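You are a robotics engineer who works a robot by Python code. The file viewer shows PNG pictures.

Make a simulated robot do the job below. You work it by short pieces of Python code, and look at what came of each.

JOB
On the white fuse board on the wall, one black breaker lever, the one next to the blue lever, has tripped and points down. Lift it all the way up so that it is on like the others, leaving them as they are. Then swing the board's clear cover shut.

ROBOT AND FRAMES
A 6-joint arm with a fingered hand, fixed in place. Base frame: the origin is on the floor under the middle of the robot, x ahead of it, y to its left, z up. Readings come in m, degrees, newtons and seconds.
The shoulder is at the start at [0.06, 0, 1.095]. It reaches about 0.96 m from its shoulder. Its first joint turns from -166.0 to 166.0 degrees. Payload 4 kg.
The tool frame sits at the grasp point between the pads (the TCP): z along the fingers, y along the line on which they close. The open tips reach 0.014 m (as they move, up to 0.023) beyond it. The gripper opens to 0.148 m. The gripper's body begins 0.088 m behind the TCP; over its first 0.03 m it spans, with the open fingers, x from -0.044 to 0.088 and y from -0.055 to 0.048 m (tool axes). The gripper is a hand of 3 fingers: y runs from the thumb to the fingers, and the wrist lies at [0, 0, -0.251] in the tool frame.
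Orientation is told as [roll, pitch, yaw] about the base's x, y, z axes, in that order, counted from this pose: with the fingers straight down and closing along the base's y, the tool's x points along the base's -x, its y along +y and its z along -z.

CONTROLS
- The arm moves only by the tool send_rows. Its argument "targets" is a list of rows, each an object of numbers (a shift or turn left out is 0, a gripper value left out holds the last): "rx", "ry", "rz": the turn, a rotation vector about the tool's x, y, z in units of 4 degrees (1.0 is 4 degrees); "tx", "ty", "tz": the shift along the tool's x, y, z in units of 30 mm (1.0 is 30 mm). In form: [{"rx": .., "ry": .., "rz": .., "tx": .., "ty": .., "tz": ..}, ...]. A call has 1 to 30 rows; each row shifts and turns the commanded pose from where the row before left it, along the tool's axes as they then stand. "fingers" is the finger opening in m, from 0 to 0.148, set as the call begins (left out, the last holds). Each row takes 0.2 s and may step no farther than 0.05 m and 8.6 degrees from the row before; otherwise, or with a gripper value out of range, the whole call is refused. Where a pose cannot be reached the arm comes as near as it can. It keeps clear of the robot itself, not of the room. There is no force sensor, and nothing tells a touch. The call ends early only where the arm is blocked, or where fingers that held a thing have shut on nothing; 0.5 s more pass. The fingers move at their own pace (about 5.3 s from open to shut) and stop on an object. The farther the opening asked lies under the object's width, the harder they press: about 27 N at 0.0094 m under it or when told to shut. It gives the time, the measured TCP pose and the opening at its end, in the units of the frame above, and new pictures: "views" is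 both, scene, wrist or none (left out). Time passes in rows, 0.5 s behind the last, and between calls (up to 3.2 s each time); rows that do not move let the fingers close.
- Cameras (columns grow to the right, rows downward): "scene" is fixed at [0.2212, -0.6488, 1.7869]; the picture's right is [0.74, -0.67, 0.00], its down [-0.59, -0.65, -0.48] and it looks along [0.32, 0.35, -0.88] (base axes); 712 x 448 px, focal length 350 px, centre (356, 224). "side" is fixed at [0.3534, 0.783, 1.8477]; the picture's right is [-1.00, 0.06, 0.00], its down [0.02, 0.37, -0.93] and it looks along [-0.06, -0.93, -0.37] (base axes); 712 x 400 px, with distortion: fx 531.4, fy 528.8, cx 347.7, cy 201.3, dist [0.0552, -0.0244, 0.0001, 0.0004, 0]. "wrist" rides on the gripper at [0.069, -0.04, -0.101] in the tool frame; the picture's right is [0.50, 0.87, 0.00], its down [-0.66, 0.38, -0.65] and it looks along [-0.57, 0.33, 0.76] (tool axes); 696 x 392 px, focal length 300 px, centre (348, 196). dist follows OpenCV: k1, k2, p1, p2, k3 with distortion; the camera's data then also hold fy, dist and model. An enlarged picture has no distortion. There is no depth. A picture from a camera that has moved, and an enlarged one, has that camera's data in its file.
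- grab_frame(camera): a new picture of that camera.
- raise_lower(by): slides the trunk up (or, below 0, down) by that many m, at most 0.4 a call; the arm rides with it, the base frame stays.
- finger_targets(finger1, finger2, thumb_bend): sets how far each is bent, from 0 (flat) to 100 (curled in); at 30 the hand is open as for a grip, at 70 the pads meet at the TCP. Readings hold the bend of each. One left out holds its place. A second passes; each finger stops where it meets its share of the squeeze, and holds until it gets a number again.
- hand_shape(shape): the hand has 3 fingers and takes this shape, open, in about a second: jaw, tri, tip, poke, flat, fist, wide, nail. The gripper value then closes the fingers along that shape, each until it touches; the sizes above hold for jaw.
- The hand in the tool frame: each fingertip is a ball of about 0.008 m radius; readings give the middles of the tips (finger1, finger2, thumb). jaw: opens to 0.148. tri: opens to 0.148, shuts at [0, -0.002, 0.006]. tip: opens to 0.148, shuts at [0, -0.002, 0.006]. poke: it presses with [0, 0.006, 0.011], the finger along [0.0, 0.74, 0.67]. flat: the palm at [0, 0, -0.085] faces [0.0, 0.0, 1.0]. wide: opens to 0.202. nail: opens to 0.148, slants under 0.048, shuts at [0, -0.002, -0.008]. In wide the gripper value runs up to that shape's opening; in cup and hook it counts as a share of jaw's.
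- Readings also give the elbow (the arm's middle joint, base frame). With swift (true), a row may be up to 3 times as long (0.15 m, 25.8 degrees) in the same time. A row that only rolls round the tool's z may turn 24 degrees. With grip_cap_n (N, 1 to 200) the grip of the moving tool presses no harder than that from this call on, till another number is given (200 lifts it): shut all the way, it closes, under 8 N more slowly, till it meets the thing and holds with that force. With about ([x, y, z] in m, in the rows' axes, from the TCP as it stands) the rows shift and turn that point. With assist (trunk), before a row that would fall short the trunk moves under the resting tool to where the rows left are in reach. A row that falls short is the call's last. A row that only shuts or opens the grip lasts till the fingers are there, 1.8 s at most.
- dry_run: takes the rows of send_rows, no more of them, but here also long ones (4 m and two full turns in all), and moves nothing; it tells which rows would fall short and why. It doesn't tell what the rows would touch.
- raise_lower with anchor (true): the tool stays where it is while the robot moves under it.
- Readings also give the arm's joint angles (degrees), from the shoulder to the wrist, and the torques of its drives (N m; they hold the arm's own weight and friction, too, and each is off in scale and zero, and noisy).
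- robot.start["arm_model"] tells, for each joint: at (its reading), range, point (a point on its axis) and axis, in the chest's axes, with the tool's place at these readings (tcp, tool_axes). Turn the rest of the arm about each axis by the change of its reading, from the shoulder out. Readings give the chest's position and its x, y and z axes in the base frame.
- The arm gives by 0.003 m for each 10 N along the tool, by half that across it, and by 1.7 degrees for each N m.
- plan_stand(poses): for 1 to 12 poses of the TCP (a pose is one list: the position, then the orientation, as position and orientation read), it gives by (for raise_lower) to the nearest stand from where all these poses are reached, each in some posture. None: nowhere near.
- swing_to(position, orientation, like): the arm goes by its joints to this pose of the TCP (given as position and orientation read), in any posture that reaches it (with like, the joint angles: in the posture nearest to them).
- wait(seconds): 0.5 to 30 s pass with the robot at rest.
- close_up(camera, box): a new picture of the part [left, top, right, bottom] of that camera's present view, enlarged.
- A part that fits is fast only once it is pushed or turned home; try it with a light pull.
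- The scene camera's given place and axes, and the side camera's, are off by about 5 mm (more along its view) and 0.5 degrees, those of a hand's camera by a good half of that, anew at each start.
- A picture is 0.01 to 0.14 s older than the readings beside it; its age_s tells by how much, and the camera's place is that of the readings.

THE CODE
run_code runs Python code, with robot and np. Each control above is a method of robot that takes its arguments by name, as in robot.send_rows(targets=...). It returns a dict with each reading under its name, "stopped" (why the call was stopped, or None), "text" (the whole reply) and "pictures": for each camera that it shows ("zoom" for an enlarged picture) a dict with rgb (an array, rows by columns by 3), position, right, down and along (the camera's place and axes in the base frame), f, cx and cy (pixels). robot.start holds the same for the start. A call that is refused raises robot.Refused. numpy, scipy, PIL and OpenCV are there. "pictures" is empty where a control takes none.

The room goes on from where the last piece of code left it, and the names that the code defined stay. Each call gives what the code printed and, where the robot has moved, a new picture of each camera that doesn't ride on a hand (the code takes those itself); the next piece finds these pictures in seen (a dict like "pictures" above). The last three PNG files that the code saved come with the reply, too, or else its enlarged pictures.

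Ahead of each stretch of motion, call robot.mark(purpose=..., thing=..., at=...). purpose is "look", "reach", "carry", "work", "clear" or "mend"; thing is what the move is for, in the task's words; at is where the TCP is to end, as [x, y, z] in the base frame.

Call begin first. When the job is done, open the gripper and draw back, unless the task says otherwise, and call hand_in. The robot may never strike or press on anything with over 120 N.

Request:
begin()

```text
The code runs in /workdir/runs/start0.
time: 0.0
position: [0.2125, -0.2655, 1.3888]
orientation: [0.0, -0.1, 0.1]
width: 0.1479
shape: jaw
bend: [30.0, 30.0, 30.0]
fingertips: [[0.0707, 0.0402, 0.0064], [-0.0711, 0.0409, 0.0056], [0.0003, -0.0823, 0.006]]
joint angles: [60.1, -1.1, 0.0, 69.4, -58.3, 145.7, 151.7]
joint torques: [0.36, -8.53, -0.15, -7.47, -0.04, -0.06, 0.02]
elbow: [0.0771, -0.0262, 1.4866]
trunk travel left (down, up): [-0.526, 0.064]
chest position: [-0.0004, 0.0, 1.0968]
chest axes: [[1.0, 0.0004, 0.0002], [-0.0004, 1.0, 0.0], [-0.0002, 0.0, 1.0]]
at 0 s; pictures: scene, side
```

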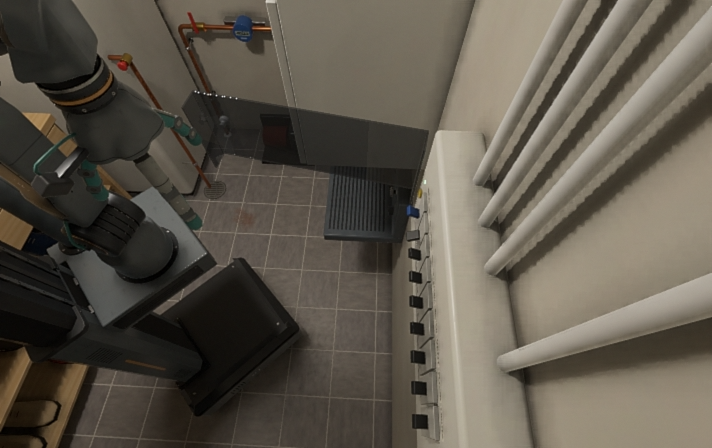

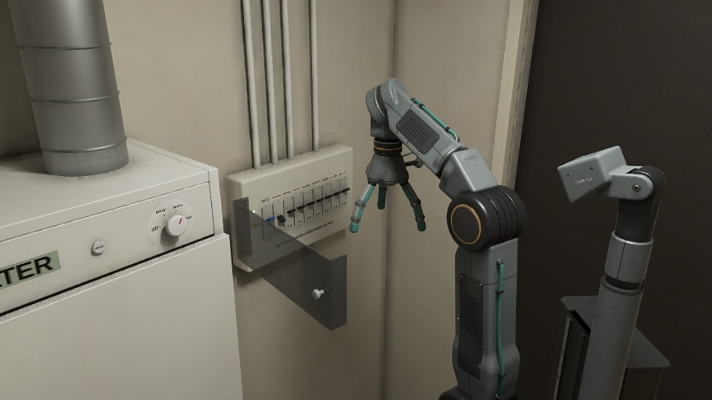

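```python
from PIL import Image
print(robot.start.keys())
print(robot.start['arm_model'])
for k,v in robot.start['pictures'].items():
    print(k,{a:b for a,b in v.items() if a!='rgb'})
z1=robot.close_up(camera='side',box=[215,130,375,340])
z2=robot.close_up(camera='scene',box=[370,160,470,300])
z3=robot.grab_frame(camera='wrist')
print(z1['text'])
for n,z in (('a',z1),('b',z2),('c',z3)):
    for k,v in z['pictures'].items():
        print(k,v['rgb'].shape,{a:b for a,b in v.items() if a!='rgb'})
        Image.fromarray(v['rgb']).save(n+'.png')
```

```text
dict_keys(['stopped', 'text', 'time', 'position', 'orientation', 'width', 'shape', 'bend', 'fingertips', 'joint angles', 'joint torques', 'elbow', 'trunk travel left (down, up)', 'chest position', 'chest axes', 'pictures', 'arm_model'])
{'at': [60.08, -1.11, 0.0, 69.36, -58.26, 145.72, 151.66], 'range': [[-164.0, 164.0], [-84.0, 118.0], [0.0, 0.0], [2.0, 147.0], [-164.0, 164.0], [-164.0, 164.0], [-172.0, 172.0]], 'point': [[0.0601, 0.0, -0.1669], [0.0602, 0.0, -0.0009], [0.0591, 0.002, 0.1168], [0.0752, -0.0261, 0.3919], [0.1145, -0.0943, 0.4638], [0.2128, -0.265, 0.5424], [0.2129, -0.2651, 0.4724]], 'axis': [[-0.0002, 0.0, -1.0], [0.8667, 0.4988, -0.0001], [0.0, 0.0, 0.0], [0.8667, 0.4988, -0.0001], [0.4634, -0.805, 0.3705], [0.7626, -0.4119, -0.4988], [0.0016, -0.0004, -1.0]], 'slides': [False, False, False, False, False, False, False], 'tcp': [0.2132, -0.2651, 0.2917], 'tool_axes': [[-1.0, 0.0008, -0.0016], [0.0008, 1.0, -0.0004], [0.0016, -0.0004, -1.0]]}
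scene {'position': array([ 0.2212, -0.6488,  1.7869]), 'right': array([ 0.738 , -0.6748,  0.    ]), 'down': array([-0.5935, -0.6492, -0.4757]), 'along': array([ 0.321 ,  0.3511, -0.8796]), 'f': 350.0, 'cx': 356.0, 'cy': 224.0, 'age_s': 0.126}
wrist {'position': array([ 0.1437, -0.3048,  1.4887]), 'right': array([-0.5002,  0.8659, -0.0016]), 'down': array([0.6552, 0.3797, 0.6532]), 'along': array([ 0.5662,  0.3257, -0.7572]), 'f': 299.8, 'cx': 348.0, 'cy': 196.0, 'age_s': 0.032}
side {'position': array([0.3534, 0.783 , 1.8477]), 'right': array([-0.9982,  0.0592,  0.    ]), 'down': array([ 0.0217,  0.3663, -0.9302]), 'along': array([-0.0551, -0.9286, -0.367 ]), 'f': 531.4, 'cx': 347.7, 'cy': 201.3, 'fy': 528.8, 'dist': array([ 0.0552, -0.0244,  0.0001,  0.0004,  0.    ]), 'model': 'radial', 'age_s': 0.083}
1.89 times; it has an f, cx and cy of its own
zoom (398, 712, 3) {'position': array([0.3534, 0.783 , 1.8477]), 'right': array([-0.9982,  0.0592,  0.    ]), 'down': array([ 0.0217,  0.3663, -0.9302]), 'along': array([-0.0551, -0.9286, -0.367 ]), 'f': 1004.4, 'cx': 455.2, 'cy': 135.1, 'age_s': 0.083}
zoom (448, 712, 3) {'position': array([ 0.2212, -0.6488,  1.7869]), 'right': array([ 0.738 , -0.6748,  0.    ]), 'down': array([-0.5935, -0.6492, -0.4757]), 'along': array([ 0.321 ,  0.3511, -0.8796]), 'f': 1120.0, 'cx': 151.2, 'cy': 204.8, 'age_s': 0.126}
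wrist (392, 696, 3) {'position': array([ 0.1437, -0.3048,  1.4887]), 'right': array([-0.5002,  0.8659, -0.0016]), 'down': array([0.6552, 0.3797, 0.6532]), 'along': array([ 0.5662,  0.3257, -0.7572]), 'f': 299.8, 'cx': 348.0, 'cy': 196.0, 'age_s': 0.032}
at 0 s; pictures: a.png, b.png, c.png
```

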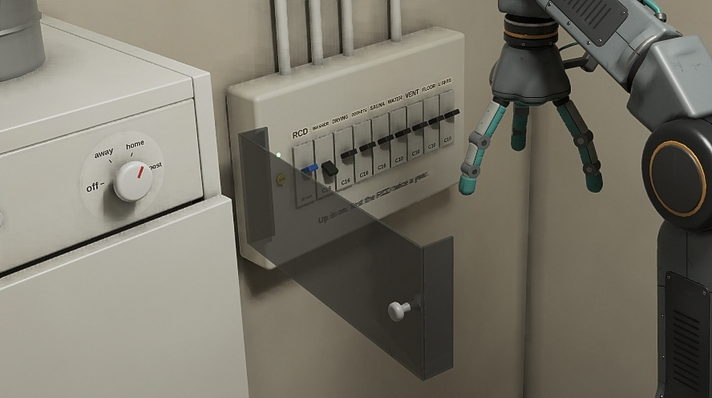

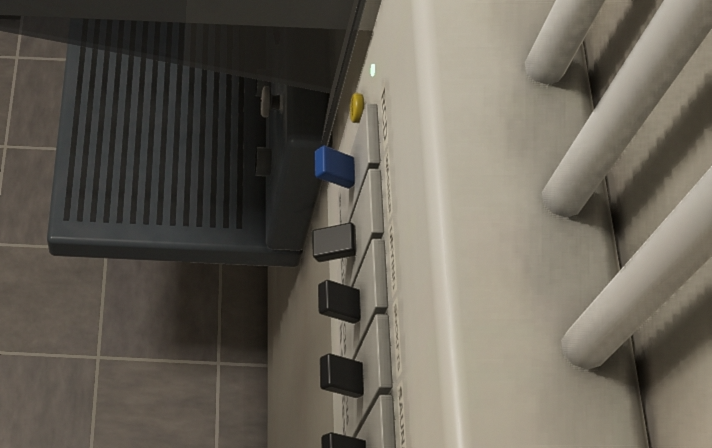

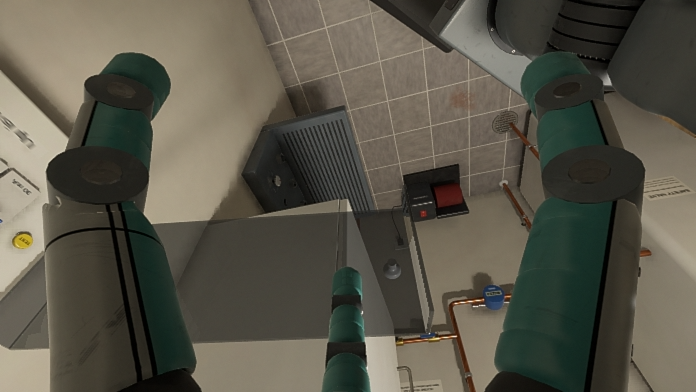

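```python
def zoom(cam,box,name=None):
    z=robot.close_up(camera=cam,box=box)['pictures']['zoom']
    if name: Image.fromarray(z['rgb']).save(name+'.png')
    print(name,z['rgb'].shape,z['f'],z['cx'],z['cy'])
    return z
A=zoom('side',[250,190,330,235],'a')
B=zoom('scene',[375,195,455,265],'b')
C=zoom('side',[290,170,370,215],'c')
Z1=z1['pictures']['zoom'];Z2=z2['pictures']['zoom'];W0=z3['pictures']['wrist']
```

```text
a (398, 712, 3) 4677.9 863.2 99.9
b (448, 712, 3) 2240.0 -21.6 185.6
c (398, 712, 3) 4669.5 511.3 276.4
at 0 s; pictures: a.png, b.png, c.png
```

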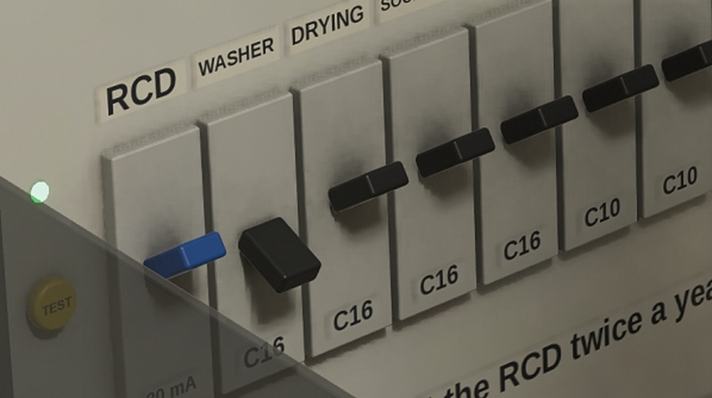

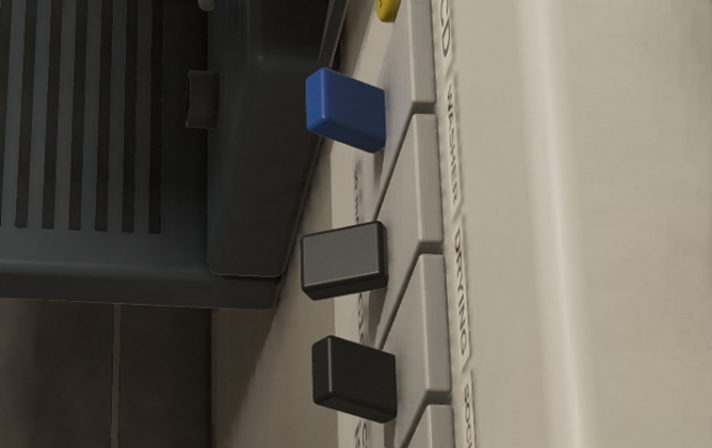

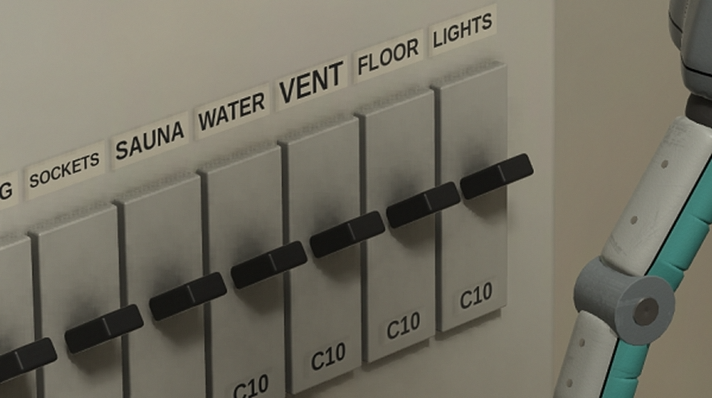

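```python
def ray(c,u,v):
    x=(u-c['cx'])/c['f']; y=(v-c['cy'])/c.get('fy',c['f'])
    if 'dist' in c:
        import cv2
        K=np.array([[c['f'],0,c['cx']],[0,c['fy'],c['cy']],[0,0,1]])
        x,y=cv2.undistortPoints(np.array([[[u,v]]],float),K,np.array(c['dist']))[0,0]
    d=np.array(c['along'])+x*np.array(c['right'])+y*np.array(c['down'])
    return np.array(c['position']),d/np.linalg.norm(d)
def tri(*obs):
    M=np.zeros((3,3));b=np.zeros(3);rs=[ray(*o) for o in obs]
    for p,d in rs:
        P=np.eye(3)-np.outer(d,d);M+=P;b+=P@p
    X=np.linalg.solve(M,b)
    return X,[round(float(np.linalg.norm(np.cross(X-p,d))),4) for p,d in rs]
def proj(c,X):
    d=np.array(X)-c['position'];z=d@c['along']
    return np.array([c['cx']+c['f']*(d@c['right'])/z,c['cy']+c.get('fy',c['f'])*(d@c['down'])/z]).T
np.set_printoptions(precision=4,suppress=True)
print('blue tip',tri((A,207,247),(B,316,101)))
print('washer tip',tri((A,302,276),(B,306,269)))
print('dry tip',tri((A,388,178),(B,321,370)))
print('corner wash top right',tri((A,291,95),(B,420,243)))
print('corner wash top left',tri((A,208,124),(B,415,115)))
print('corner dry top right',tri((A,381,63),(B,427,391)))
print('cover far top',tri((Z1,423,247),(robot.start['pictures']['scene'],194,91)))
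D=zoom('scene',[370,340,470,448],'a')
E=zoom('scene',[165,75,305,185],'b')
F=zoom('side',[290,245,370,340],'c')
```

```text
blue tip (array([ 0.474 , -0.4947,  1.3019]), [0.0027, 0.0027])
washer tip (array([ 0.4481, -0.52  ,  1.2806]), [0.0024, 0.0024])
dry tip (array([ 0.4223, -0.5459,  1.3011]), [0.0023, 0.0023])
corner wash top right (array([ 0.4503, -0.5454,  1.3293]), [0.0021, 0.0021])
corner wash top left (array([ 0.4739, -0.522 ,  1.33  ]), [0.0025, 0.0025])
corner dry top right (array([ 0.4242, -0.5712,  1.3292]), [0.0022, 0.0022])
cover far top (array([ 0.3372, -0.1127,  1.3749]), [0.0047, 0.0047])
a (448, 712, 3) 1451.9 90.5 -481.2
b (448, 712, 3) 1425.5 848.8 606.8
c (398, 712, 3) 2225.1 429.9 -183.9
at 0 s; pictures: a.png, b.png, c.png
```

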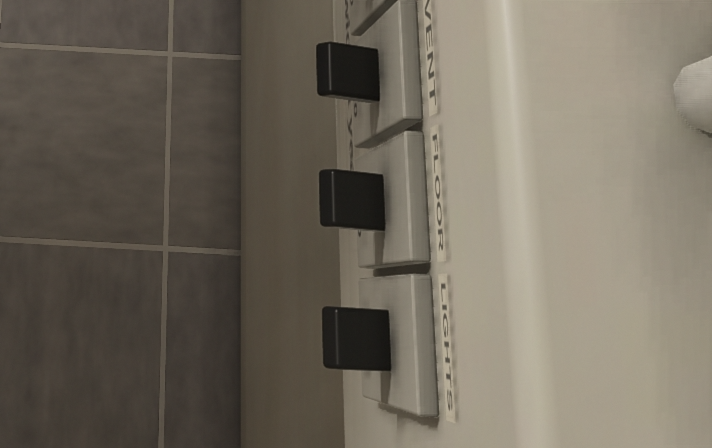

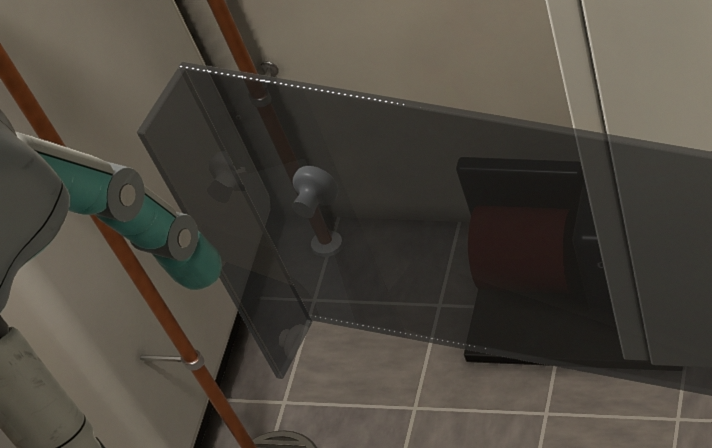

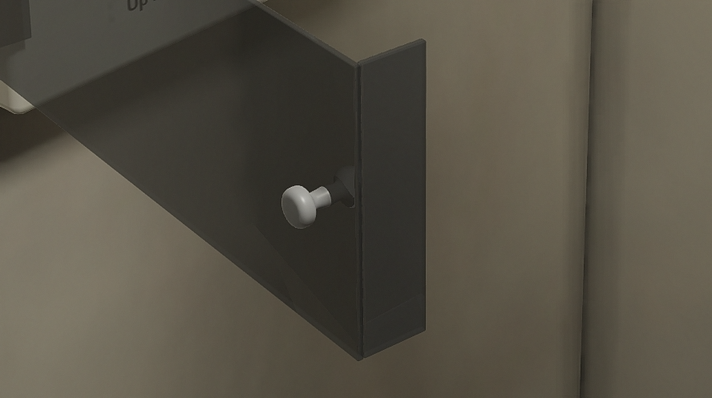

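```python
print('lights tip',tri((C,517,166),(D,329,338)))
print('floor tip',tri((C,442,196),(D,325,197)))
print('vent tip',tri((C,368,225),(D,323,69)))
print('lights top right',tri((C,506,65),(D,431,417)))
print('cover far top',tri((F,359,66),(E,181,65)))
print('cover flange top',tri((F,424,41),(E,140,132)))
print('cover far bottom',tri((F,360,359),(E,311,318)))
print('cover flange bottom',tri((F,424,330),(E,280,378)))
print('knob',tri((F,299,207),(E,312,181)))
print('knob base',tri((F,325,196),(E,302,207)))
G=zoom('scene',[380,110,490,215],'a')
H=zoom('side',[220,165,310,280],'b')
I=zoom('side',[225,190,275,235],'c')
```

```text
lights tip (array([ 0.265 , -0.7019,  1.3013]), [0.0016, 0.0016])
floor tip (array([ 0.2915, -0.6756,  1.3009]), [0.0015, 0.0015])
vent tip (array([ 0.3174, -0.65  ,  1.3011]), [0.002, 0.002])
lights top right (array([ 0.2681, -0.7301,  1.3281]), [0.0027, 0.0027])
cover far top (array([ 0.336 , -0.1102,  1.3749]), [0.0036, 0.0036])
cover flange top (array([ 0.3048, -0.1327,  1.3747]), [0.0031, 0.0031])
cover far bottom (array([ 0.3368, -0.1118,  1.2164]), [0.003, 0.003])
cover flange bottom (array([ 0.3048, -0.1338,  1.2161]), [0.0029, 0.0029])
knob (array([ 0.3642, -0.1186,  1.2973]), [0.0032, 0.0032])
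knob base (array([ 0.3521, -0.1287,  1.2967]), [0.0033, 0.0033])
a (448, 712, 3) 1493.3 18.9 486.4
b (398, 712, 3) 1829.7 639.9 125.5
c (398, 712, 3) 4677.9 1214.1 99.9
at 0 s; pictures: a.png, b.png, c.png
```

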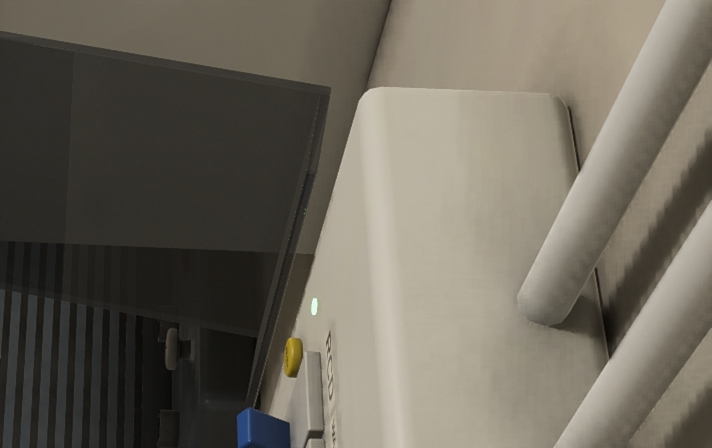

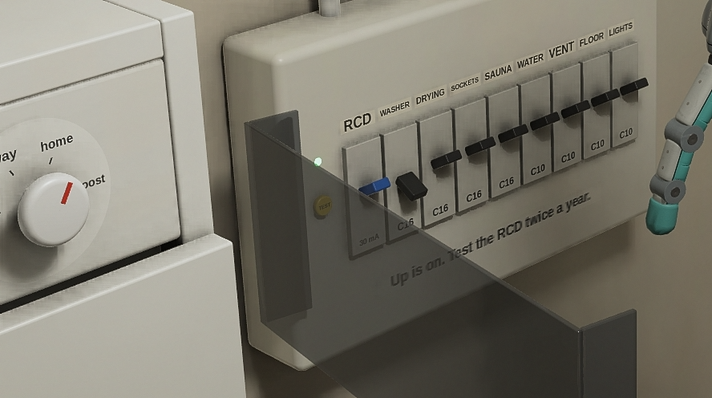

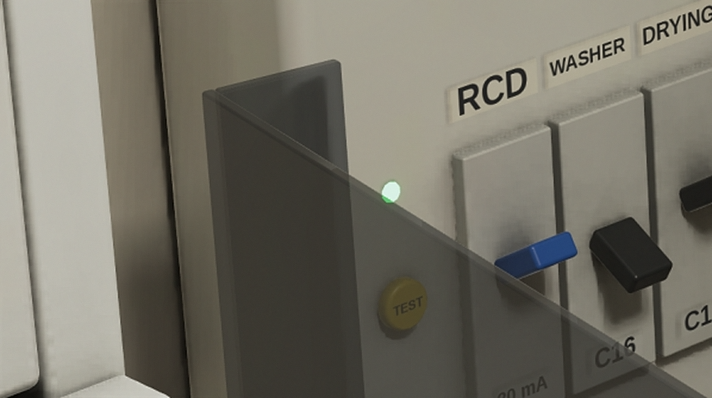

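```python
pts={}
pts['near top']=tri((I,210,92),(G,328,88))
pts['hinge top']=tri((I,338,62),(G,313,175))
pts['led']=tri((I,391,191),(G,314,306))
pts['test']=tri((I,407,306),(G,290,357))
pts['test3']=tri((I,407,306),(G,290,357),(W0,23,240))
pts['blue']=tri((A,207,247),(B,316,101))
pts['washer']=tri((A,302,276),(B,306,269))
pts['dry']=tri((A,388,178),(B,321,370))
pts['lights']=tri((C,517,166),(D,329,338))
pts['wtr']=tri((A,291,95),(B,420,243))
pts['wtl']=tri((A,208,124),(B,415,115))
pts['ltr']=tri((C,506,65),(D,431,417))
pts['far top']=tri((F,359,66),(E,181,65))
pts['fl top']=tri((F,424,41),(E,140,132))
pts['far bot']=tri((F,360,359),(E,311,318))
pts['knob']=tri((F,299,207),(E,312,181))
pts['knob3']=tri((F,299,207),(E,312,181),(W0,392,270))
pts['w top outer left']=tri((A,281,274),(B,302,237))
pts['w top outer right']=tri((A,320,261),(B,304,290))
pts['w top inner left']=tri((A,243,229),(B,380,223))
pts['w top inner right']=tri((A,280,217),(B,383,276))
u=pts['lights'][0]-pts['blue'][0];u[2]=0;print(np.linalg.norm(u)/8);u/=np.linalg.norm(u)
n=np.array([u[1],-u[0],0]);print(u,n)
O=(pts['wtr'][0]+pts['wtl'][0])/2;O[2]=0
def w(X): X=np.array(X)-O; return np.array([X@u,X@n,X[...,2]]).T
def b(a,d,z): return O+a*u+d*n+np.array([0,0,z])
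for k,(X,e) in pts.items(): print(k,X,w(X),e)
print('shoulder',w([0.06,0,1.095]),'tcp',w(robot.start['position']),'scene cam',w([0.2212,-0.6488,1.7869]))
```

```text
0.03679366989380488
[-0.7102 -0.704   0.    ] [-0.704   0.7102  0.    ]
near top [ 0.5624 -0.4393  1.3756] [-0.1377 -0.0035  1.3756] [0.0032, 0.0032]
hinge top [ 0.5296 -0.4624  1.3745] [-0.0981  0.0032  1.3745] [0.0028, 0.0028]
led [ 0.5199 -0.483   1.326 ] [-0.0768 -0.0047  1.326 ] [0.0027, 0.0027]
test [ 0.5176 -0.4804  1.2906] [-0.0769 -0.0011  1.2906] [0.0029, 0.0029]
test3 [ 0.5177 -0.4791  1.2878] [-0.0779 -0.0004  1.2878] [0.0032, 0.0043, 0.0039]
blue [ 0.474  -0.4947  1.3019] [-0.0359  0.0193  1.3019] [0.0027, 0.0027]
washer [ 0.4481 -0.52    1.2806] [0.0003 0.0196 1.2806] [0.0024, 0.0024]
dry [ 0.4223 -0.5459  1.3011] [0.0369 0.0194 1.3011] [0.0023, 0.0023]
lights [ 0.265  -0.7019  1.3013] [0.2584 0.0193 1.3013] [0.0016, 0.0016]
wtr [ 0.4503 -0.5454  1.3293] [ 0.0166 -0.      1.3293] [0.0021, 0.0021]
wtl [ 0.4739 -0.522   1.33  ] [-0.0166  0.      1.33  ] [0.0025, 0.0025]
ltr [ 0.2681 -0.7301  1.3281] [ 0.276  -0.0028  1.3281] [0.0027, 0.0027]
far top [ 0.336  -0.1102  1.3749] [-0.2085  0.3896  1.3749] [0.0036, 0.0036]
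fl top [ 0.3048 -0.1327  1.3747] [-0.1706  0.3955  1.3747] [0.0031, 0.0031]
far bot [ 0.3368 -0.1118  1.2164] [-0.208   0.3879  1.2164] [0.003, 0.003]
knob [ 0.3642 -0.1186  1.2973] [-0.2227  0.3637  1.2973] [0.0032, 0.0032]
knob3 [ 0.3632 -0.1212  1.2945] [-0.2202  0.3626  1.2945] [0.0021, 0.0058, 0.0048]
w top outer left [ 0.4533 -0.5139  1.2837] [-0.0077  0.0203  1.2837] [0.0017, 0.0017]
w top outer right [ 0.4426 -0.5244  1.2833] [0.0073 0.0204 1.2833] [0.0022, 0.0022]
w top inner left [ 0.4654 -0.5269  1.2934] [-0.0071  0.0026  1.2934] [0.0021, 0.0021]
w top inner right [ 0.4551 -0.5372  1.2929] [0.0074 0.0025 1.2929] [0.0024, 0.0024]
shoulder [-0.0902  0.6622  1.095 ] tcp [-0.0115  0.3662  1.3888] scene cam [0.2521 0.0879 1.7869]
at 0 s; pictures: none, as the robot has not moved
```

```python
from scipy.spatial.transform import Rotation as Rot
from scipy.optimize import least_squares
am=robot.start['arm_model']
q0=np.array(am['at']);PT=np.array(am['point']);AX=np.array(am['axis']);RG=np.array(am['range'])
chest=np.array(robot.start['chest position'])
def fk(q,dz=0,full=False):
    R=np.eye(3);t=np.zeros(3);P=[]
    for i in range(7):
        P.append(R@PT[i]+t+chest+[0,0,dz])
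        if np.linalg.norm(AX[i])<.5: continue
        Ri=Rot.from_rotvec(AX[i]/np.linalg.norm(AX[i])*np.radians(q[i]-q0[i])).as_matrix()
        t=R@(PT[i]-Ri@PT[i])+t;R=R@Ri
    p=R@np.array(am['tcp'])+t+chest+[0,0,dz];Rt=R@np.array(am['tool_axes']).T
    return (p,Rt,np.array(P)) if full else (p,Rt)
idx=[0,1,3,4,5,6]
def ik(p,R,qs,dz=0):
    def f(x):
        q=np.zeros(7);q[idx]=x;pp,RR=fk(q,dz)
        return np.r_[(pp-p),0.3*Rot.from_matrix(RR@R.T).as_rotvec()]
    s=least_squares(f,np.array(qs)[idx]);q=np.zeros(7);q[idx]=s.x
    return q,np.linalg.norm(s.fun)
R0=np.diag([-1.,1,-1])
def o2R(o): return Rot.from_euler('xyz',o,degrees=True).as_matrix()@R0
def R2o(R): return Rot.from_matrix(R@R0.T).as_euler('xyz',degrees=True)
Z=np.array([0,0,1.])
def Rw(pitch,roll=0,yaw=0):
    # tool z into the wall, pitched down; tool y up/forward; roll about tool z; yaw about base z
    t=np.radians(pitch);z=-n*np.cos(t)-Z*np.sin(t);y=-n*np.sin(t)+Z*np.cos(t)
    R=np.c_[np.cross(y,z),y,z]
    return Rot.from_euler('z',yaw,degrees=True).as_matrix()@R@Rot.from_euler('z',roll,degrees=True).as_matrix()
print(R2o(Rw(90,-135.2)))
p_s=np.array(robot.start['position'])
for pitch in (0,20,40):
  for roll in (0,-45,-90,-135,-270,-360):
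    q=q0.copy()
    for s in np.linspace(0,1,15):
        q,e=ik(p_s*(1-s)+s*b(0,0.025,1.27),Rw(90+(pitch-90)*s,-135.2+(roll+135.2)*s),q)
    R=Rw(pitch,roll);fd=R@[0,.74,.67]
    print(pitch,roll,q.round(0),round(e,4),'finger',np.array([fd@u,fd@n,fd[2]]).round(2),'x',np.array([R[:,0]@u,R[:,0]@n,R[2,0]]).round(2))
S0=robot.start['pictures']['scene'];SD0=robot.start['pictures']['side']
X,e=tri((S0,300,165),(W0,348,199));print('boiler bottom corner',w(X),e)
X,e=tri((G,365,92),(H,245,50));print('board top left',w(X),e)
for uv in ((229,236),(217,168),(243,399)):
    p,d=ray(SD0,*uv)
    print([w(p+d*t).round(3) for t in (0.8,0.9,1.0,1.1)])
p,d=ray(S0,268,3);print([w(p+d*t).round(3) for t in (0.6,0.7,0.8,0.9)])
print(w(tri((SD0,229,236),(S0,267,3))[0]),tri((SD0,229,236),(S0,267,3))[1])
```

```text
[-0.      0.     -0.0499]
0 0 [ 58.  17.   0. 118. 147.  53. 179.] 0.0 finger [ 0.   -0.67  0.74] x [-1. -0.  0.]
0 -45 [ 58.  17.   0. 118. 147.  53. 134.] 0.0 finger [-0.52 -0.67  0.52] x [-0.71  0.   -0.71]
0 -90 [ 58.  17.   0. 118. 147.  53.  89.] 0.0 finger [-0.74 -0.67  0.  ] x [-0. -0. -1.]
0 -135 [ 58.  17.   0. 118. 147.  53.  44.] 0.0 finger [-0.52 -0.67 -0.52] x [ 0.71 -0.   -0.71]
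0 -270 [ 58.  17.   0. 118. 147.  53. -91.] 0.0 finger [ 0.74 -0.67 -0.  ] x [0. 0. 1.]
0 -360 [  58.   17.    0.  118.  147.   53. -181.] 0.0 finger [ 0.   -0.67  0.74] x [-1. -0.  0.]
20 0 [ 58.  12.   0. 106. 119.  16. 227.] 0.0 finger [-0.   -0.88  0.47] x [-1.  0. -0.]
20 -45 [ 58.  12.   0. 106. 119.  16. 182.] 0.0 finger [-0.52 -0.81  0.26] x [-0.71  0.24 -0.66]
20 -90 [ 58.  12.   0. 106. 119.  16. 137.] 0.0 finger [-0.74 -0.63 -0.23] x [-0.    0.34 -0.94]
20 -135 [ 58.  12.   0. 106. 119.  16.  92.] 0.0 finger [-0.52 -0.45 -0.72] x [ 0.71  0.24 -0.66]
20 -270 [ 58.  12.   0. 106. 119.  16. -43.] 0.0 finger [ 0.74 -0.63 -0.23] x [ 0.   -0.34  0.94]
20 -360 [  58.   12.    0.  106.  119.   16. -133.] 0.0 finger [ 0.   -0.88  0.47] x [-1. -0.  0.]
40 0 [ 57.  16.   0.  87.  10.  34. 328.] 0.0 finger [ 0.   -0.99  0.14] x [-1. -0.  0.]
40 -45 [ 57.  16.   0.  87.  10.  34. 283.] 0.0 finger [-0.52 -0.85 -0.03] x [-0.71  0.45 -0.54]
40 -90 [ 57.  16.   0.  87.  10.  34. 238.] 0.0 finger [-0.74 -0.51 -0.43] x [-0.    0.64 -0.77]
40 -135 [ 57.  16.   0.  87.  10.  34. 193.] 0.0 finger [-0.52 -0.18 -0.83] x [ 0.71  0.45 -0.54]
40 -270 [57. 16.  0. 87. 10. 34. 58.] 0.0 finger [ 0.74 -0.51 -0.43] x [ 0.   -0.64  0.77]
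40 -360 [ 57.  16.   0.  87.  10.  34. -32.] 0.0 finger [ 0.   -0.99  0.14] x [-1. -0.  0.]
boiler bottom corner [-0.3549  0.2759  0.9968] [0.001, 0.001]
board top left [-0.1139 -0.0165  1.413 ] [0.0089, 0.0089]
[array([-0.44 ,  0.411,  1.514]), array([-0.388,  0.336,  1.473]), array([-0.337,  0.261,  1.431]), array([-0.286,  0.186,  1.389])]
[array([-0.426,  0.377,  1.608]), array([-0.373,  0.297,  1.578]), array([-0.32 ,  0.218,  1.549]), array([-0.267,  0.139,  1.519])]
[array([-0.509,  0.513,  1.323]), array([-0.467,  0.451,  1.257]), array([-0.424,  0.389,  1.191]), array([-0.382,  0.326,  1.126])]
[array([-0.253,  0.238,  1.499]), array([-0.337,  0.263,  1.452]), array([-0.421,  0.288,  1.404]), array([-0.505,  0.313,  1.356])]
[-0.3486  0.2715  1.441 ] [0.0046, 0.0046]
at 0 s; pictures: none, as the robot has not moved
```

```python
robot.mark(purpose='reach',thing='tripped black breaker lever',at=[float(x) for x in b(0,0.022,1.262)])
r=robot.hand_shape(shape='poke');print(r['text'])
J=zoom('side',[330,140,450,250],'a')
K=zoom('scene',[60,70,240,240],'b')
W1=robot.grab_frame(camera='wrist')['pictures']['wrist'];Image.fromarray(W1['rgb']).save('c.png')
```

```text
time: 1.6
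position: [0.2122, -0.2656, 1.3887]
orientation: [0.0, -0.1, 0.1]
width: 0.0
shape: poke
bend: [78.0, 78.0, 92.0]
fingertips: [[0.0143, 0.0079, -0.0303], [-0.0156, 0.0086, -0.0303], [-0.0005, 0.0028, 0.006]]
joint angles: [60.1, -1.1, 0.0, 69.4, -58.2, 145.7, 151.7]
joint torques: [0.26, -8.59, -0.11, -7.47, 0.01, -0.08, 0.04]
elbow: [0.0771, -0.0262, 1.4866]
trunk travel left (down, up): [-0.526, 0.064]
chest position: [-0.0004, 0.0, 1.0968]
chest axes: [[1.0, 0.0, 0.0002], [0.0, 1.0, 0.0], [-0.0002, 0.0, 1.0]]
a (398, 712, 3) 1913.0 203.9 221.5
b (448, 712, 3) 922.4 898.9 405.8
at 2 s; pictures: scene, side, a.png, b.png, c.png
```

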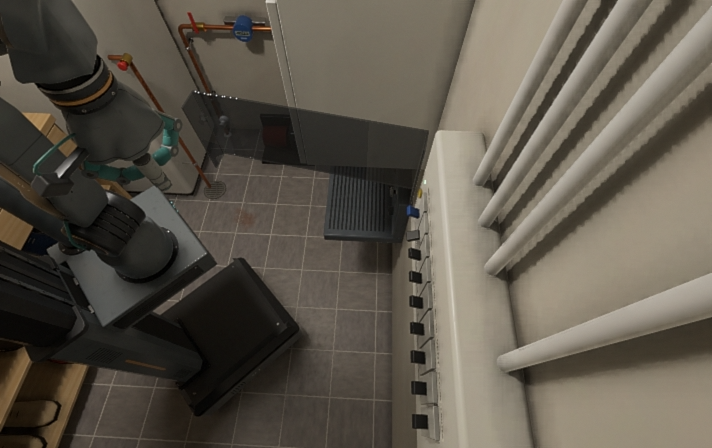

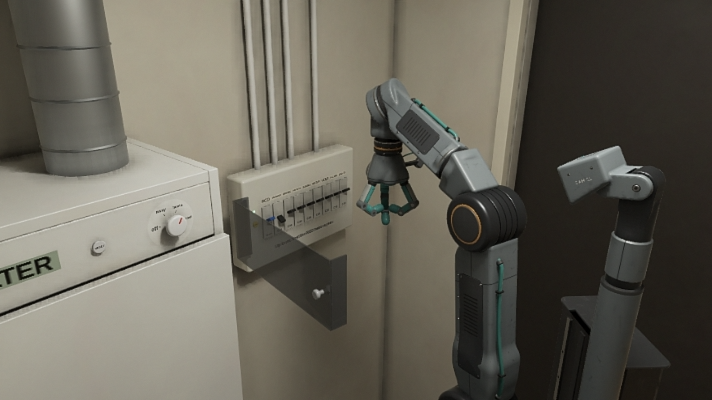

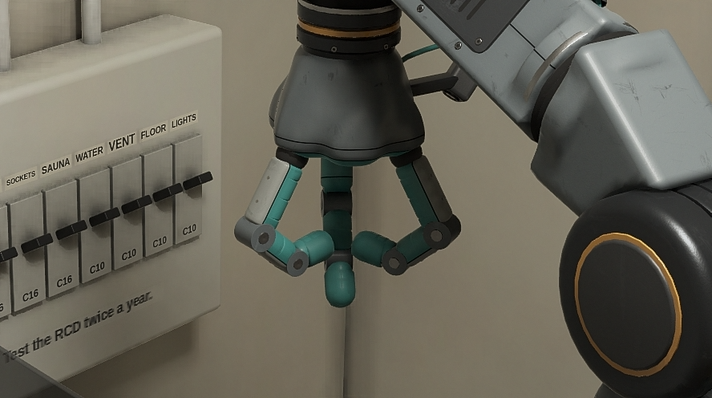

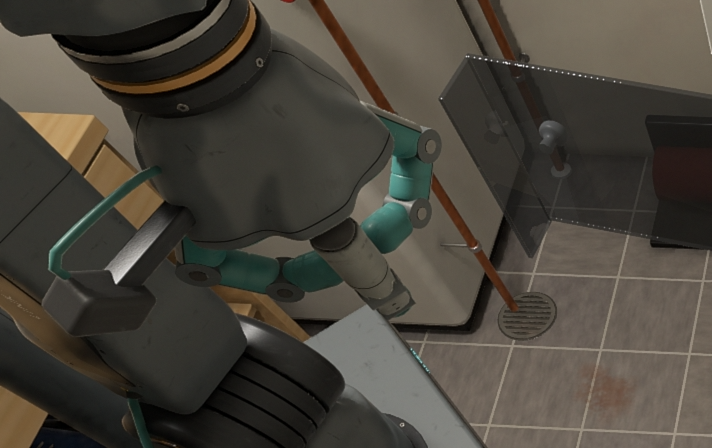

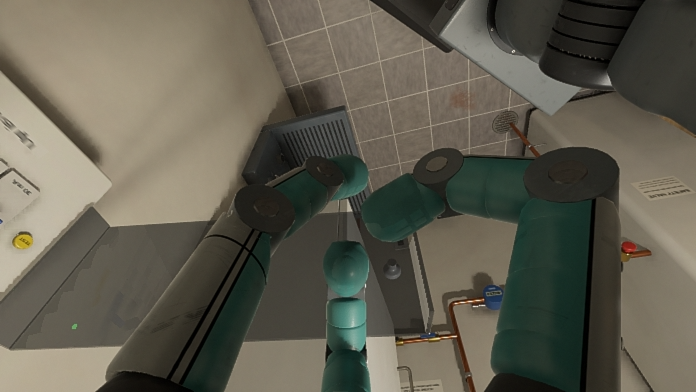

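```python
def pose(r): return np.array(r['position']),o2R(r['orientation'])
p,R=pose(r)
for nm,obs in {'f2 PIP':((J,263,238),(W1,266,207)),'f2 dip K':((K,421,213),(W1,322,170)),'f2 pip K':((K,429,146),(W1,266,207)),'f1 dip':((K,285,292),(W1,438,163)),'f1 pip':((K,198,275),(W1,570,174)),'thumb':((J,340,292),(W1,346,262))}.items():
    X,e=tri(*obs);print(nm,R.T@(X-p),e)
TIP=np.array([-0.0003,0.0028,0.006])
print('thumb proj side',proj(J,p+R@TIP),'wrist',proj(W1,p+R@TIP))
def rows_for(poses,p,R):
    rows=[]
    for p2,R2 in poses:
        t=R.T@(p2-p)/0.03;rv=np.degrees(Rot.from_matrix(R.T@R2).as_rotvec())/4
        rows.append(dict(zip(('tx','ty','tz','rx','ry','rz'),map(float,np.r_[t,rv]))));p,R=p2,R2
    return rows
def P(v):  # thumb tip centre a,d,z ; pitch, roll, yaw
    R=Rw(*v[3:]);return b(*v[:3])-R@TIP,R
def ease(N,k=4):
    v=np.minimum(1,np.minimum(np.arange(1,N+1),np.arange(N,0,-1))/k);return np.cumsum(v)/v.sum()
v0=np.r_[w(p+R@TIP),90,-135.3,0]
v1=np.array([0,0.048,1.259,15,-300,15])
N=30
path=[v0+(v1-v0)*s for s in ease(N)]
q=q0.copy()
for v in path:
    q,e=ik(*P(v),q);pp,RR,JP=fk(q,full=True);print(v.round(3),q.round(0),w(JP[3]).round(2),w(JP[5]).round(2))
rows=rows_for([P(v) for v in path],p,R)
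print(max(np.linalg.norm([x['rx'],x['ry'],x['rz']])*4 for x in rows))
print(robot.dry_run(targets=rows)['text']);print(P(v1)[0],R2o(P(v1)[1]))
```

```text
f2 PIP [-0.0329 -0.0298 -0.0124] [0.0112, 0.0112]
f2 dip K [-0.0209  0.0023 -0.0102] [0.0275, 0.0275]
f2 pip K [-0.0368 -0.0095 -0.0406] [0.0379, 0.0379]
f1 dip [ 0.0361  0.012  -0.0264] [0.0029, 0.0029]
f1 pip [ 0.0582  0.0285 -0.0453] [0.0026, 0.0026]
thumb [-0.0101  0.0161 -0.0149] [0.0142, 0.0142]
thumb proj side [334.9163 298.7303] wrist [352.7188 178.1204]
[  -0.013    0.365    1.382   89.306 -136.825    0.139] [ 60.  -1.   0.  70. -57. 144. 151.] [-0.08  0.63  1.49] [-0.01  0.37  1.64]
[  -0.013    0.359    1.379   87.917 -139.875    0.417] [ 60.  -1.   0.  70. -54. 140. 151.] [-0.08  0.63  1.49] [-0.01  0.37  1.64]
[  -0.013    0.35     1.376   85.833 -144.45     0.833] [ 60.  -2.   0.  71. -49. 135. 150.] [-0.08  0.64  1.49] [-0.01  0.37  1.63]
[  -0.012    0.339    1.371   83.056 -150.55     1.389] [ 60.  -2.   0.  73. -44. 128. 148.] [-0.08  0.64  1.49] [-0.01  0.37  1.63]
[  -0.012    0.327    1.367   80.278 -156.65     1.944] [ 61.  -3.   0.  75. -39. 122. 145.] [-0.08  0.64  1.49] [-0.01  0.37  1.62]
[  -0.011    0.315    1.362   77.5   -162.75     2.5  ] [ 61.  -3.   0.  77. -35. 116. 141.] [-0.09  0.65  1.49] [-0.01  0.37  1.61]
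[  -0.011    0.303    1.358   74.722 -168.85     3.056] [ 61.  -3.   0.  79. -31. 110. 137.] [-0.09  0.65  1.49] [-0.01  0.37  1.61]
[  -0.01     0.291    1.353   71.944 -174.95     3.611] [ 61.  -4.   0.  81. -27. 104. 133.] [-0.09  0.65  1.49] [-0.    0.37  1.6 ]
[  -0.01     0.279    1.348   69.167 -181.05     4.167] [ 62.  -4.   0.  83. -23.  99. 128.] [-0.09  0.65  1.49] [-0.    0.37  1.59]
[  -0.009    0.267    1.344   66.389 -187.15     4.722] [ 62.  -4.   0.  85. -19.  93. 123.] [-0.09  0.66  1.49] [-0.    0.37  1.58]
[  -0.009    0.256    1.339   63.611 -193.25     5.278] [ 62.  -5.   0.  87. -15.  88. 118.] [-0.09  0.66  1.49] [0.   0.37 1.57]
[  -0.008    0.244    1.335   60.833 -199.35     5.833] [ 63.  -5.   0.  89. -12.  82. 112.] [-0.09  0.66  1.49] [0.   0.37 1.56]
[  -0.008    0.232    1.33    58.056 -205.45     6.389] [ 63.  -5.   0.  91.  -8.  77. 106.] [-0.09  0.66  1.49] [0.01 0.36 1.55]
[  -0.007    0.22     1.325   55.278 -211.55     6.944] [64. -5.  0. 93. -4. 72. 99.] [-0.09  0.66  1.49] [0.01 0.36 1.54]
[  -0.007    0.208    1.321   52.5   -217.65     7.5  ] [64. -5.  0. 95.  1. 66. 92.] [-0.09  0.66  1.49] [0.01 0.36 1.53]
[  -0.006    0.196    1.316   49.722 -223.75     8.056] [64. -4.  0. 97.  5. 61. 85.] [-0.09  0.66  1.49] [0.02 0.36 1.51]
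[  -0.006    0.184    1.312   46.944 -229.85     8.611] [65. -4.  0. 99. 10. 57. 76.] [-0.09  0.65  1.49] [0.02 0.36 1.5 ]
[  -0.005    0.173    1.307   44.167 -235.95     9.167] [ 65.  -3.   0. 101.  16.  52.  67.] [-0.09  0.65  1.49] [0.02 0.35 1.49]
[  -0.005    0.161    1.303   41.389 -242.05     9.722] [ 65.  -3.   0. 102.  22.  48.  57.] [-0.08  0.64  1.49] [0.03 0.35 1.47]
[  -0.004    0.149    1.298   38.611 -248.15    10.278] [ 66.  -2.   0. 104.  29.  44.  46.] [-0.08  0.64  1.49] [0.03 0.35 1.46]
[  -0.004    0.137    1.293   35.833 -254.25    10.833] [ 66.  -1.   0. 106.  37.  41.  33.] [-0.08  0.63  1.49] [0.03 0.34 1.44]
[  -0.003    0.125    1.289   33.056 -260.35    11.389] [ 66.   1.   0. 107.  46.  38.  20.] [-0.08  0.62  1.49] [0.04 0.34 1.43]
[  -0.003    0.113    1.284   30.278 -266.45    11.944] [ 67.   2.   0. 108.  55.  37.   5.] [-0.07  0.61  1.49] [0.04 0.33 1.41]
[  -0.002    0.101    1.28    27.5   -272.55    12.5  ] [ 67.   4.   0. 109.  65.  36. -11.] [-0.07  0.6   1.48] [0.04 0.32 1.4 ]
[  -0.002    0.09     1.275   24.722 -278.65    13.056] [ 67.   5.   0. 110.  74.  37. -27.] [-0.06  0.59  1.48] [0.05 0.32 1.38]
[  -0.001    0.078    1.27    21.944 -284.75    13.611] [ 67.   7.   0. 111.  83.  38. -43.] [-0.06  0.58  1.48] [0.05 0.31 1.37]
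[  -0.001    0.066    1.266   19.167 -290.85    14.167] [ 67.   9.   0. 111.  91.  40. -58.] [-0.05  0.57  1.48] [0.06 0.3  1.35]
[  -0.       0.057    1.262   17.083 -295.425   14.583] [ 67.  11.   0. 111.  95.  42. -69.] [-0.05  0.56  1.47] [0.06 0.3  1.34]
[  -0.       0.051    1.26    15.694 -298.475   14.861] [ 67.  12.   0. 111.  98.  44. -75.] [-0.04  0.55  1.47] [0.06 0.29 1.33]
[   0.       0.048    1.259   15.    -300.      15.   ] [ 67.  13.   0. 111.  99.  45. -79.] [-0.04  0.55  1.47] [0.06 0.29 1.32]
7.209295364583749
every row is in reach
fingertips at the last pose, as now bent (base frame): [[0.403, -0.482, 1.282], [0.39, -0.492, 1.258], [0.429, -0.499, 1.258]]
[ 0.4244 -0.4943  1.2595] [  61.8132   56.7741 -144.396 ]
at 2 s; pictures: scene, side
```

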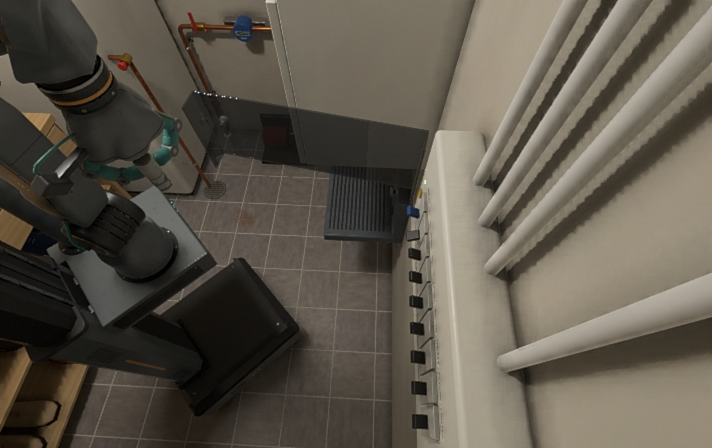

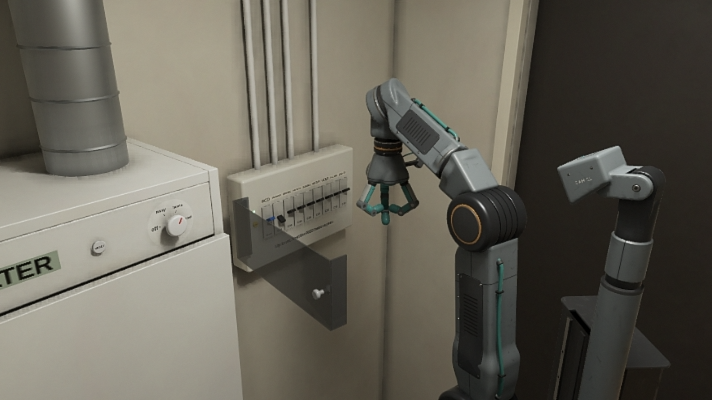

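```python
robot.mark(purpose='reach',thing='tripped black breaker lever',at=[float(x) for x in P(v1)[0]])
r=robot.send_rows(targets=rows,views='wrist');print(r['text'])
p,R=pose(r);print('tip',w(p+R@TIP), np.degrees(Rot.from_matrix(R.T@P(v1)[1]).as_rotvec()))
W2=r['pictures']['wrist'];Image.fromarray(W2['rgb']).save('c.png')
A2=zoom('side',[250,195,330,240],'a')
B2=zoom('scene',[360,195,440,265],'b')
print(proj(A2,p+R@TIP),proj(B2,p+R@TIP),proj(W2,p+R@TIP),proj(W2,pts['washer'][0]))
```

```text
time: 8.1
position: [0.4248, -0.494, 1.2584]
orientation: [61.6, 56.6, -144.7]
width: 0.0
shape: poke
bend: [78.0, 78.0, 90.0]
fingertips: [[0.0158, 0.0096, -0.0327], [-0.0154, 0.0102, -0.0315], [0.0001, -0.0008, 0.0059]]
joint angles: [67.3, 12.9, 0.0, 111.4, 99.1, 44.5, -78.4]
joint torques: [-0.32, -15.04, -0.14, -9.13, 0.39, 0.46, 0.03]
elbow: [0.1098, -0.1141, 1.4659]
joints allow a turn about the tool's z of: [250.0, -90.0]
trunk travel left (down, up): [-0.526, 0.064]
chest position: [-0.0003, -0.0002, 1.0968]
chest axes: [[1.0, 0.0, 0.0001], [0.0, 1.0, 0.0002], [-0.0001, -0.0002, 1.0]]
tip [-0.0005  0.048   1.2579] [0.0408 0.2295 0.0741]
a (398, 712, 3) 4677.9 863.2 55.6
b (448, 712, 3) 2240.0 74.4 185.6
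[359.3222 324.0905] [274.8334 305.9306] [351.5145 173.0043] [411.4784 135.4526]
at 8 s; pictures: scene, side, c.png, a.png, b.png
```

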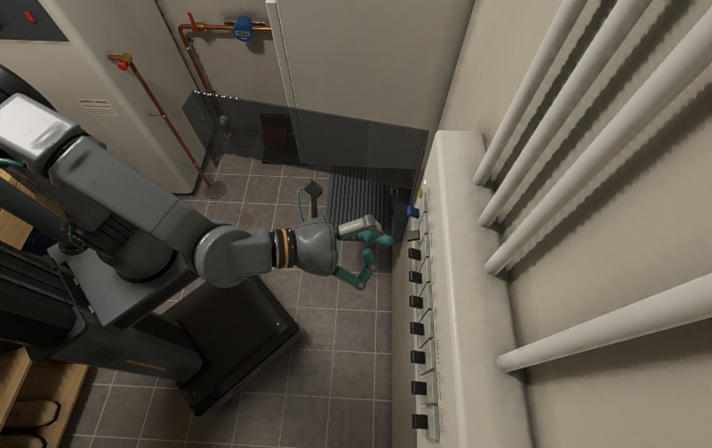

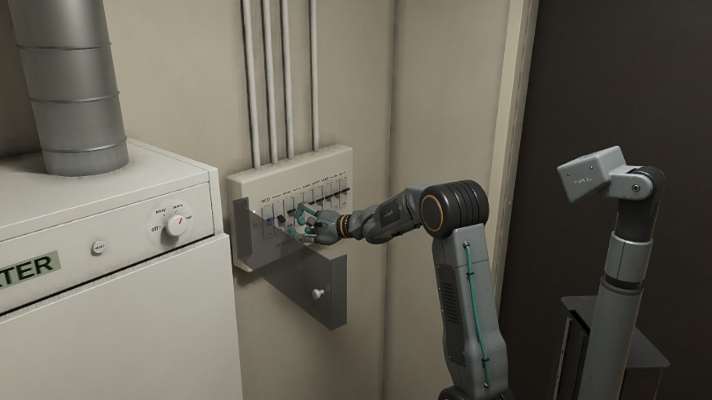

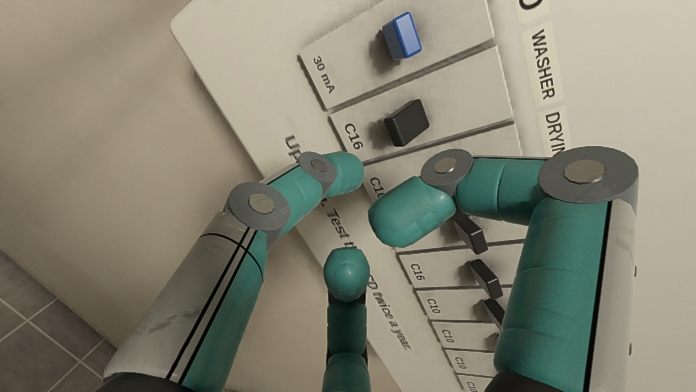

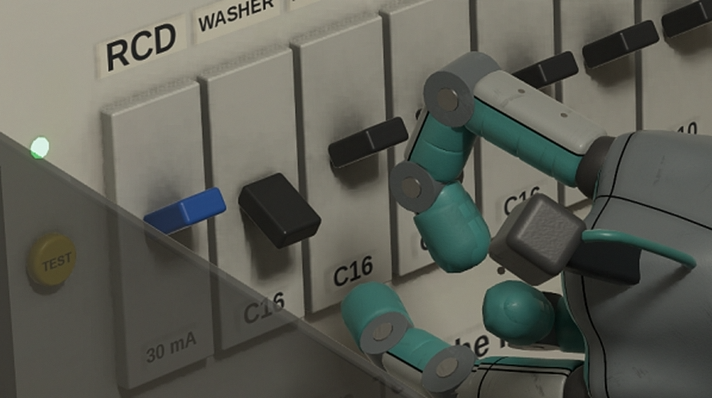

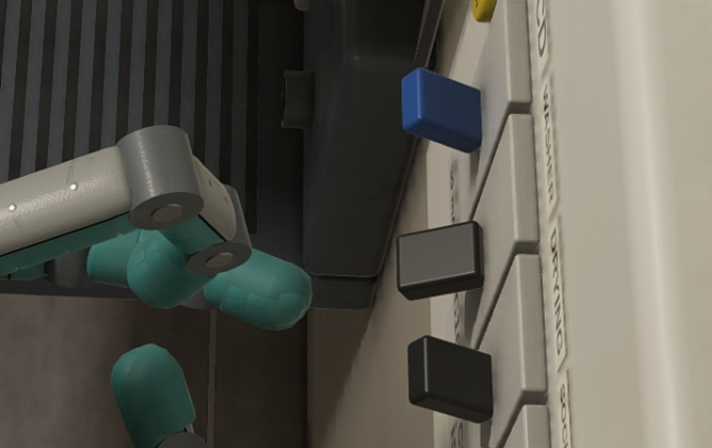

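```python
X,e=tri((A2,367,309),(B2,280,298));print('thumb fixed cams',w(X),e)
TIP=np.array([0,0.0005,0.006]);print('thumb kin',w(p+R@TIP),proj(W2,p+R@TIP))
for nm,o in (('dip',((A2,412,186),(B2,219,260))),('pip',((A2,447,98),(B2,166,213)))):
    X,e=tri(*o);print(nm,w(X),e,R.T@(X-p))
WZ=zoom('wrist',[280,0,540,210],'a')
for nm,uv in (('washer',(396,130)),('blue',(408,34)),('wtl',(497,46)),('wtr',(513,119))):
    pp,d=ray(W2,*uv);t=((pts[nm][0]-pp)@n)/(d@n)
    print(nm,w(pts[nm][0]),w(pp+t*d),np.array([d@u,d@n,d[2]]))
```

```text
thumb fixed cams [0.0007 0.0482 1.2631] [0.0015, 0.0015]
thumb kin [-0.0025  0.0487  1.2571] [347.3932 170.4487]
dip [0.0093 0.0643 1.3041] [0.0009, 0.0009] [ 0.0315  0.0273 -0.0237]
pip [0.0128 0.0777 1.3346] [0.0014, 0.0014] [ 0.0538  0.0402 -0.0451]
a (392, 696, 3) 559.6 232.3 365.9
washer [0.0003 0.0196 1.2806] [-0.0047  0.0196  1.2744] [ 0.2585 -0.9101 -0.3238]
blue [-0.0359  0.0193  1.3019] [-0.0412  0.0193  1.2941] [ 0.019  -0.978  -0.2077]
wtl [-0.0166  0.      1.33  ] [-0.0203  0.      1.3235] [ 0.1479 -0.989   0.0007]
wtr [ 0.0166 -0.      1.3293] [ 0.014  -0.      1.3231] [ 0.345  -0.9386 -0.0017]
at 8 s; pictures: a.png
```

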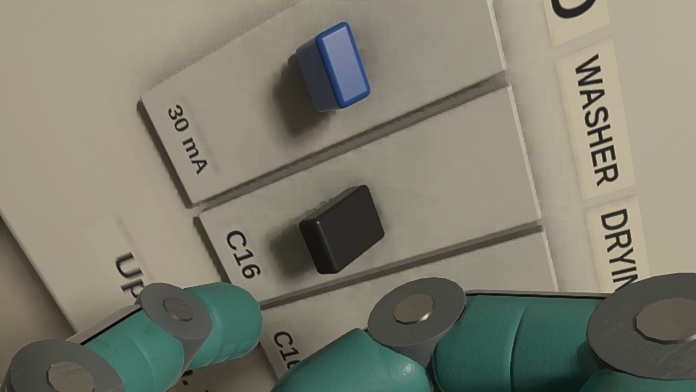

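```python
def go(path,views='wrist'):
    global r,p,R
    rows=rows_for([P(v) for v in path],p,R)
    r=robot.send_rows(targets=rows,**({'views':views} if views else {}))
    p,R=pose(r);print(r['stopped'],'tip',w(p+R@TIP),'aim',path[-1][:3],r['fingertips'][2],r['joint angles'],r['joint torques'])
    return r
vc=np.r_[w(p+R@TIP),15,-300,15]
v2=np.array([-0.0025,0.016,1.2565,15,-300,15])
robot.mark(purpose='reach',thing='tripped black breaker lever',at=[float(x) for x in P(v2)[0]])
go([vc+(v2-vc)*s for s in ease(4,2)],None)
B3=zoom('scene',[360,195,440,265],'b')
if r['stopped'] is None:
    vc=np.r_[w(p+R@TIP),15,-300,15]
    v3=np.array([-0.0025,0.017,1.282,15,-300,15])
    robot.mark(purpose='work',thing='tripped black breaker lever',at=[float(x) for x in P(v3)[0]])
    go([vc+(v3-vc)*s for s in ease(6,2)])
A3=zoom('side',[250,195,330,240],'a')
WZ=zoom('wrist',[240,30,500,240],'c')
```

```text
None tip [-0.0015  0.0172  1.2574] aim [-0.0025  0.016   1.2565] [0.0001, -0.0008, 0.0059] [65.7, 16.9, 0.0, 105.6, 99.1, 42.3, -75.8] [-0.28, -16.88, -0.15, -9.45, 0.38, 0.34, 0.01]
b (448, 712, 3) 2240.0 74.4 185.6
None tip [-0.002   0.0151  1.2816] aim [-0.0025  0.017   1.282 ] [0.0001, -0.0008, 0.0059] [65.8, 15.7, 0.0, 102.9, 94.3, 41.7, -69.3] [-0.22, -18.0, -0.13, -9.63, 0.44, 0.41, 0.07]
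a (398, 712, 3) 4677.9 863.2 55.6
c (392, 696, 3) 559.6 306.9 309.9
at 11 s; pictures: scene, side, b.png, a.png, c.png
```

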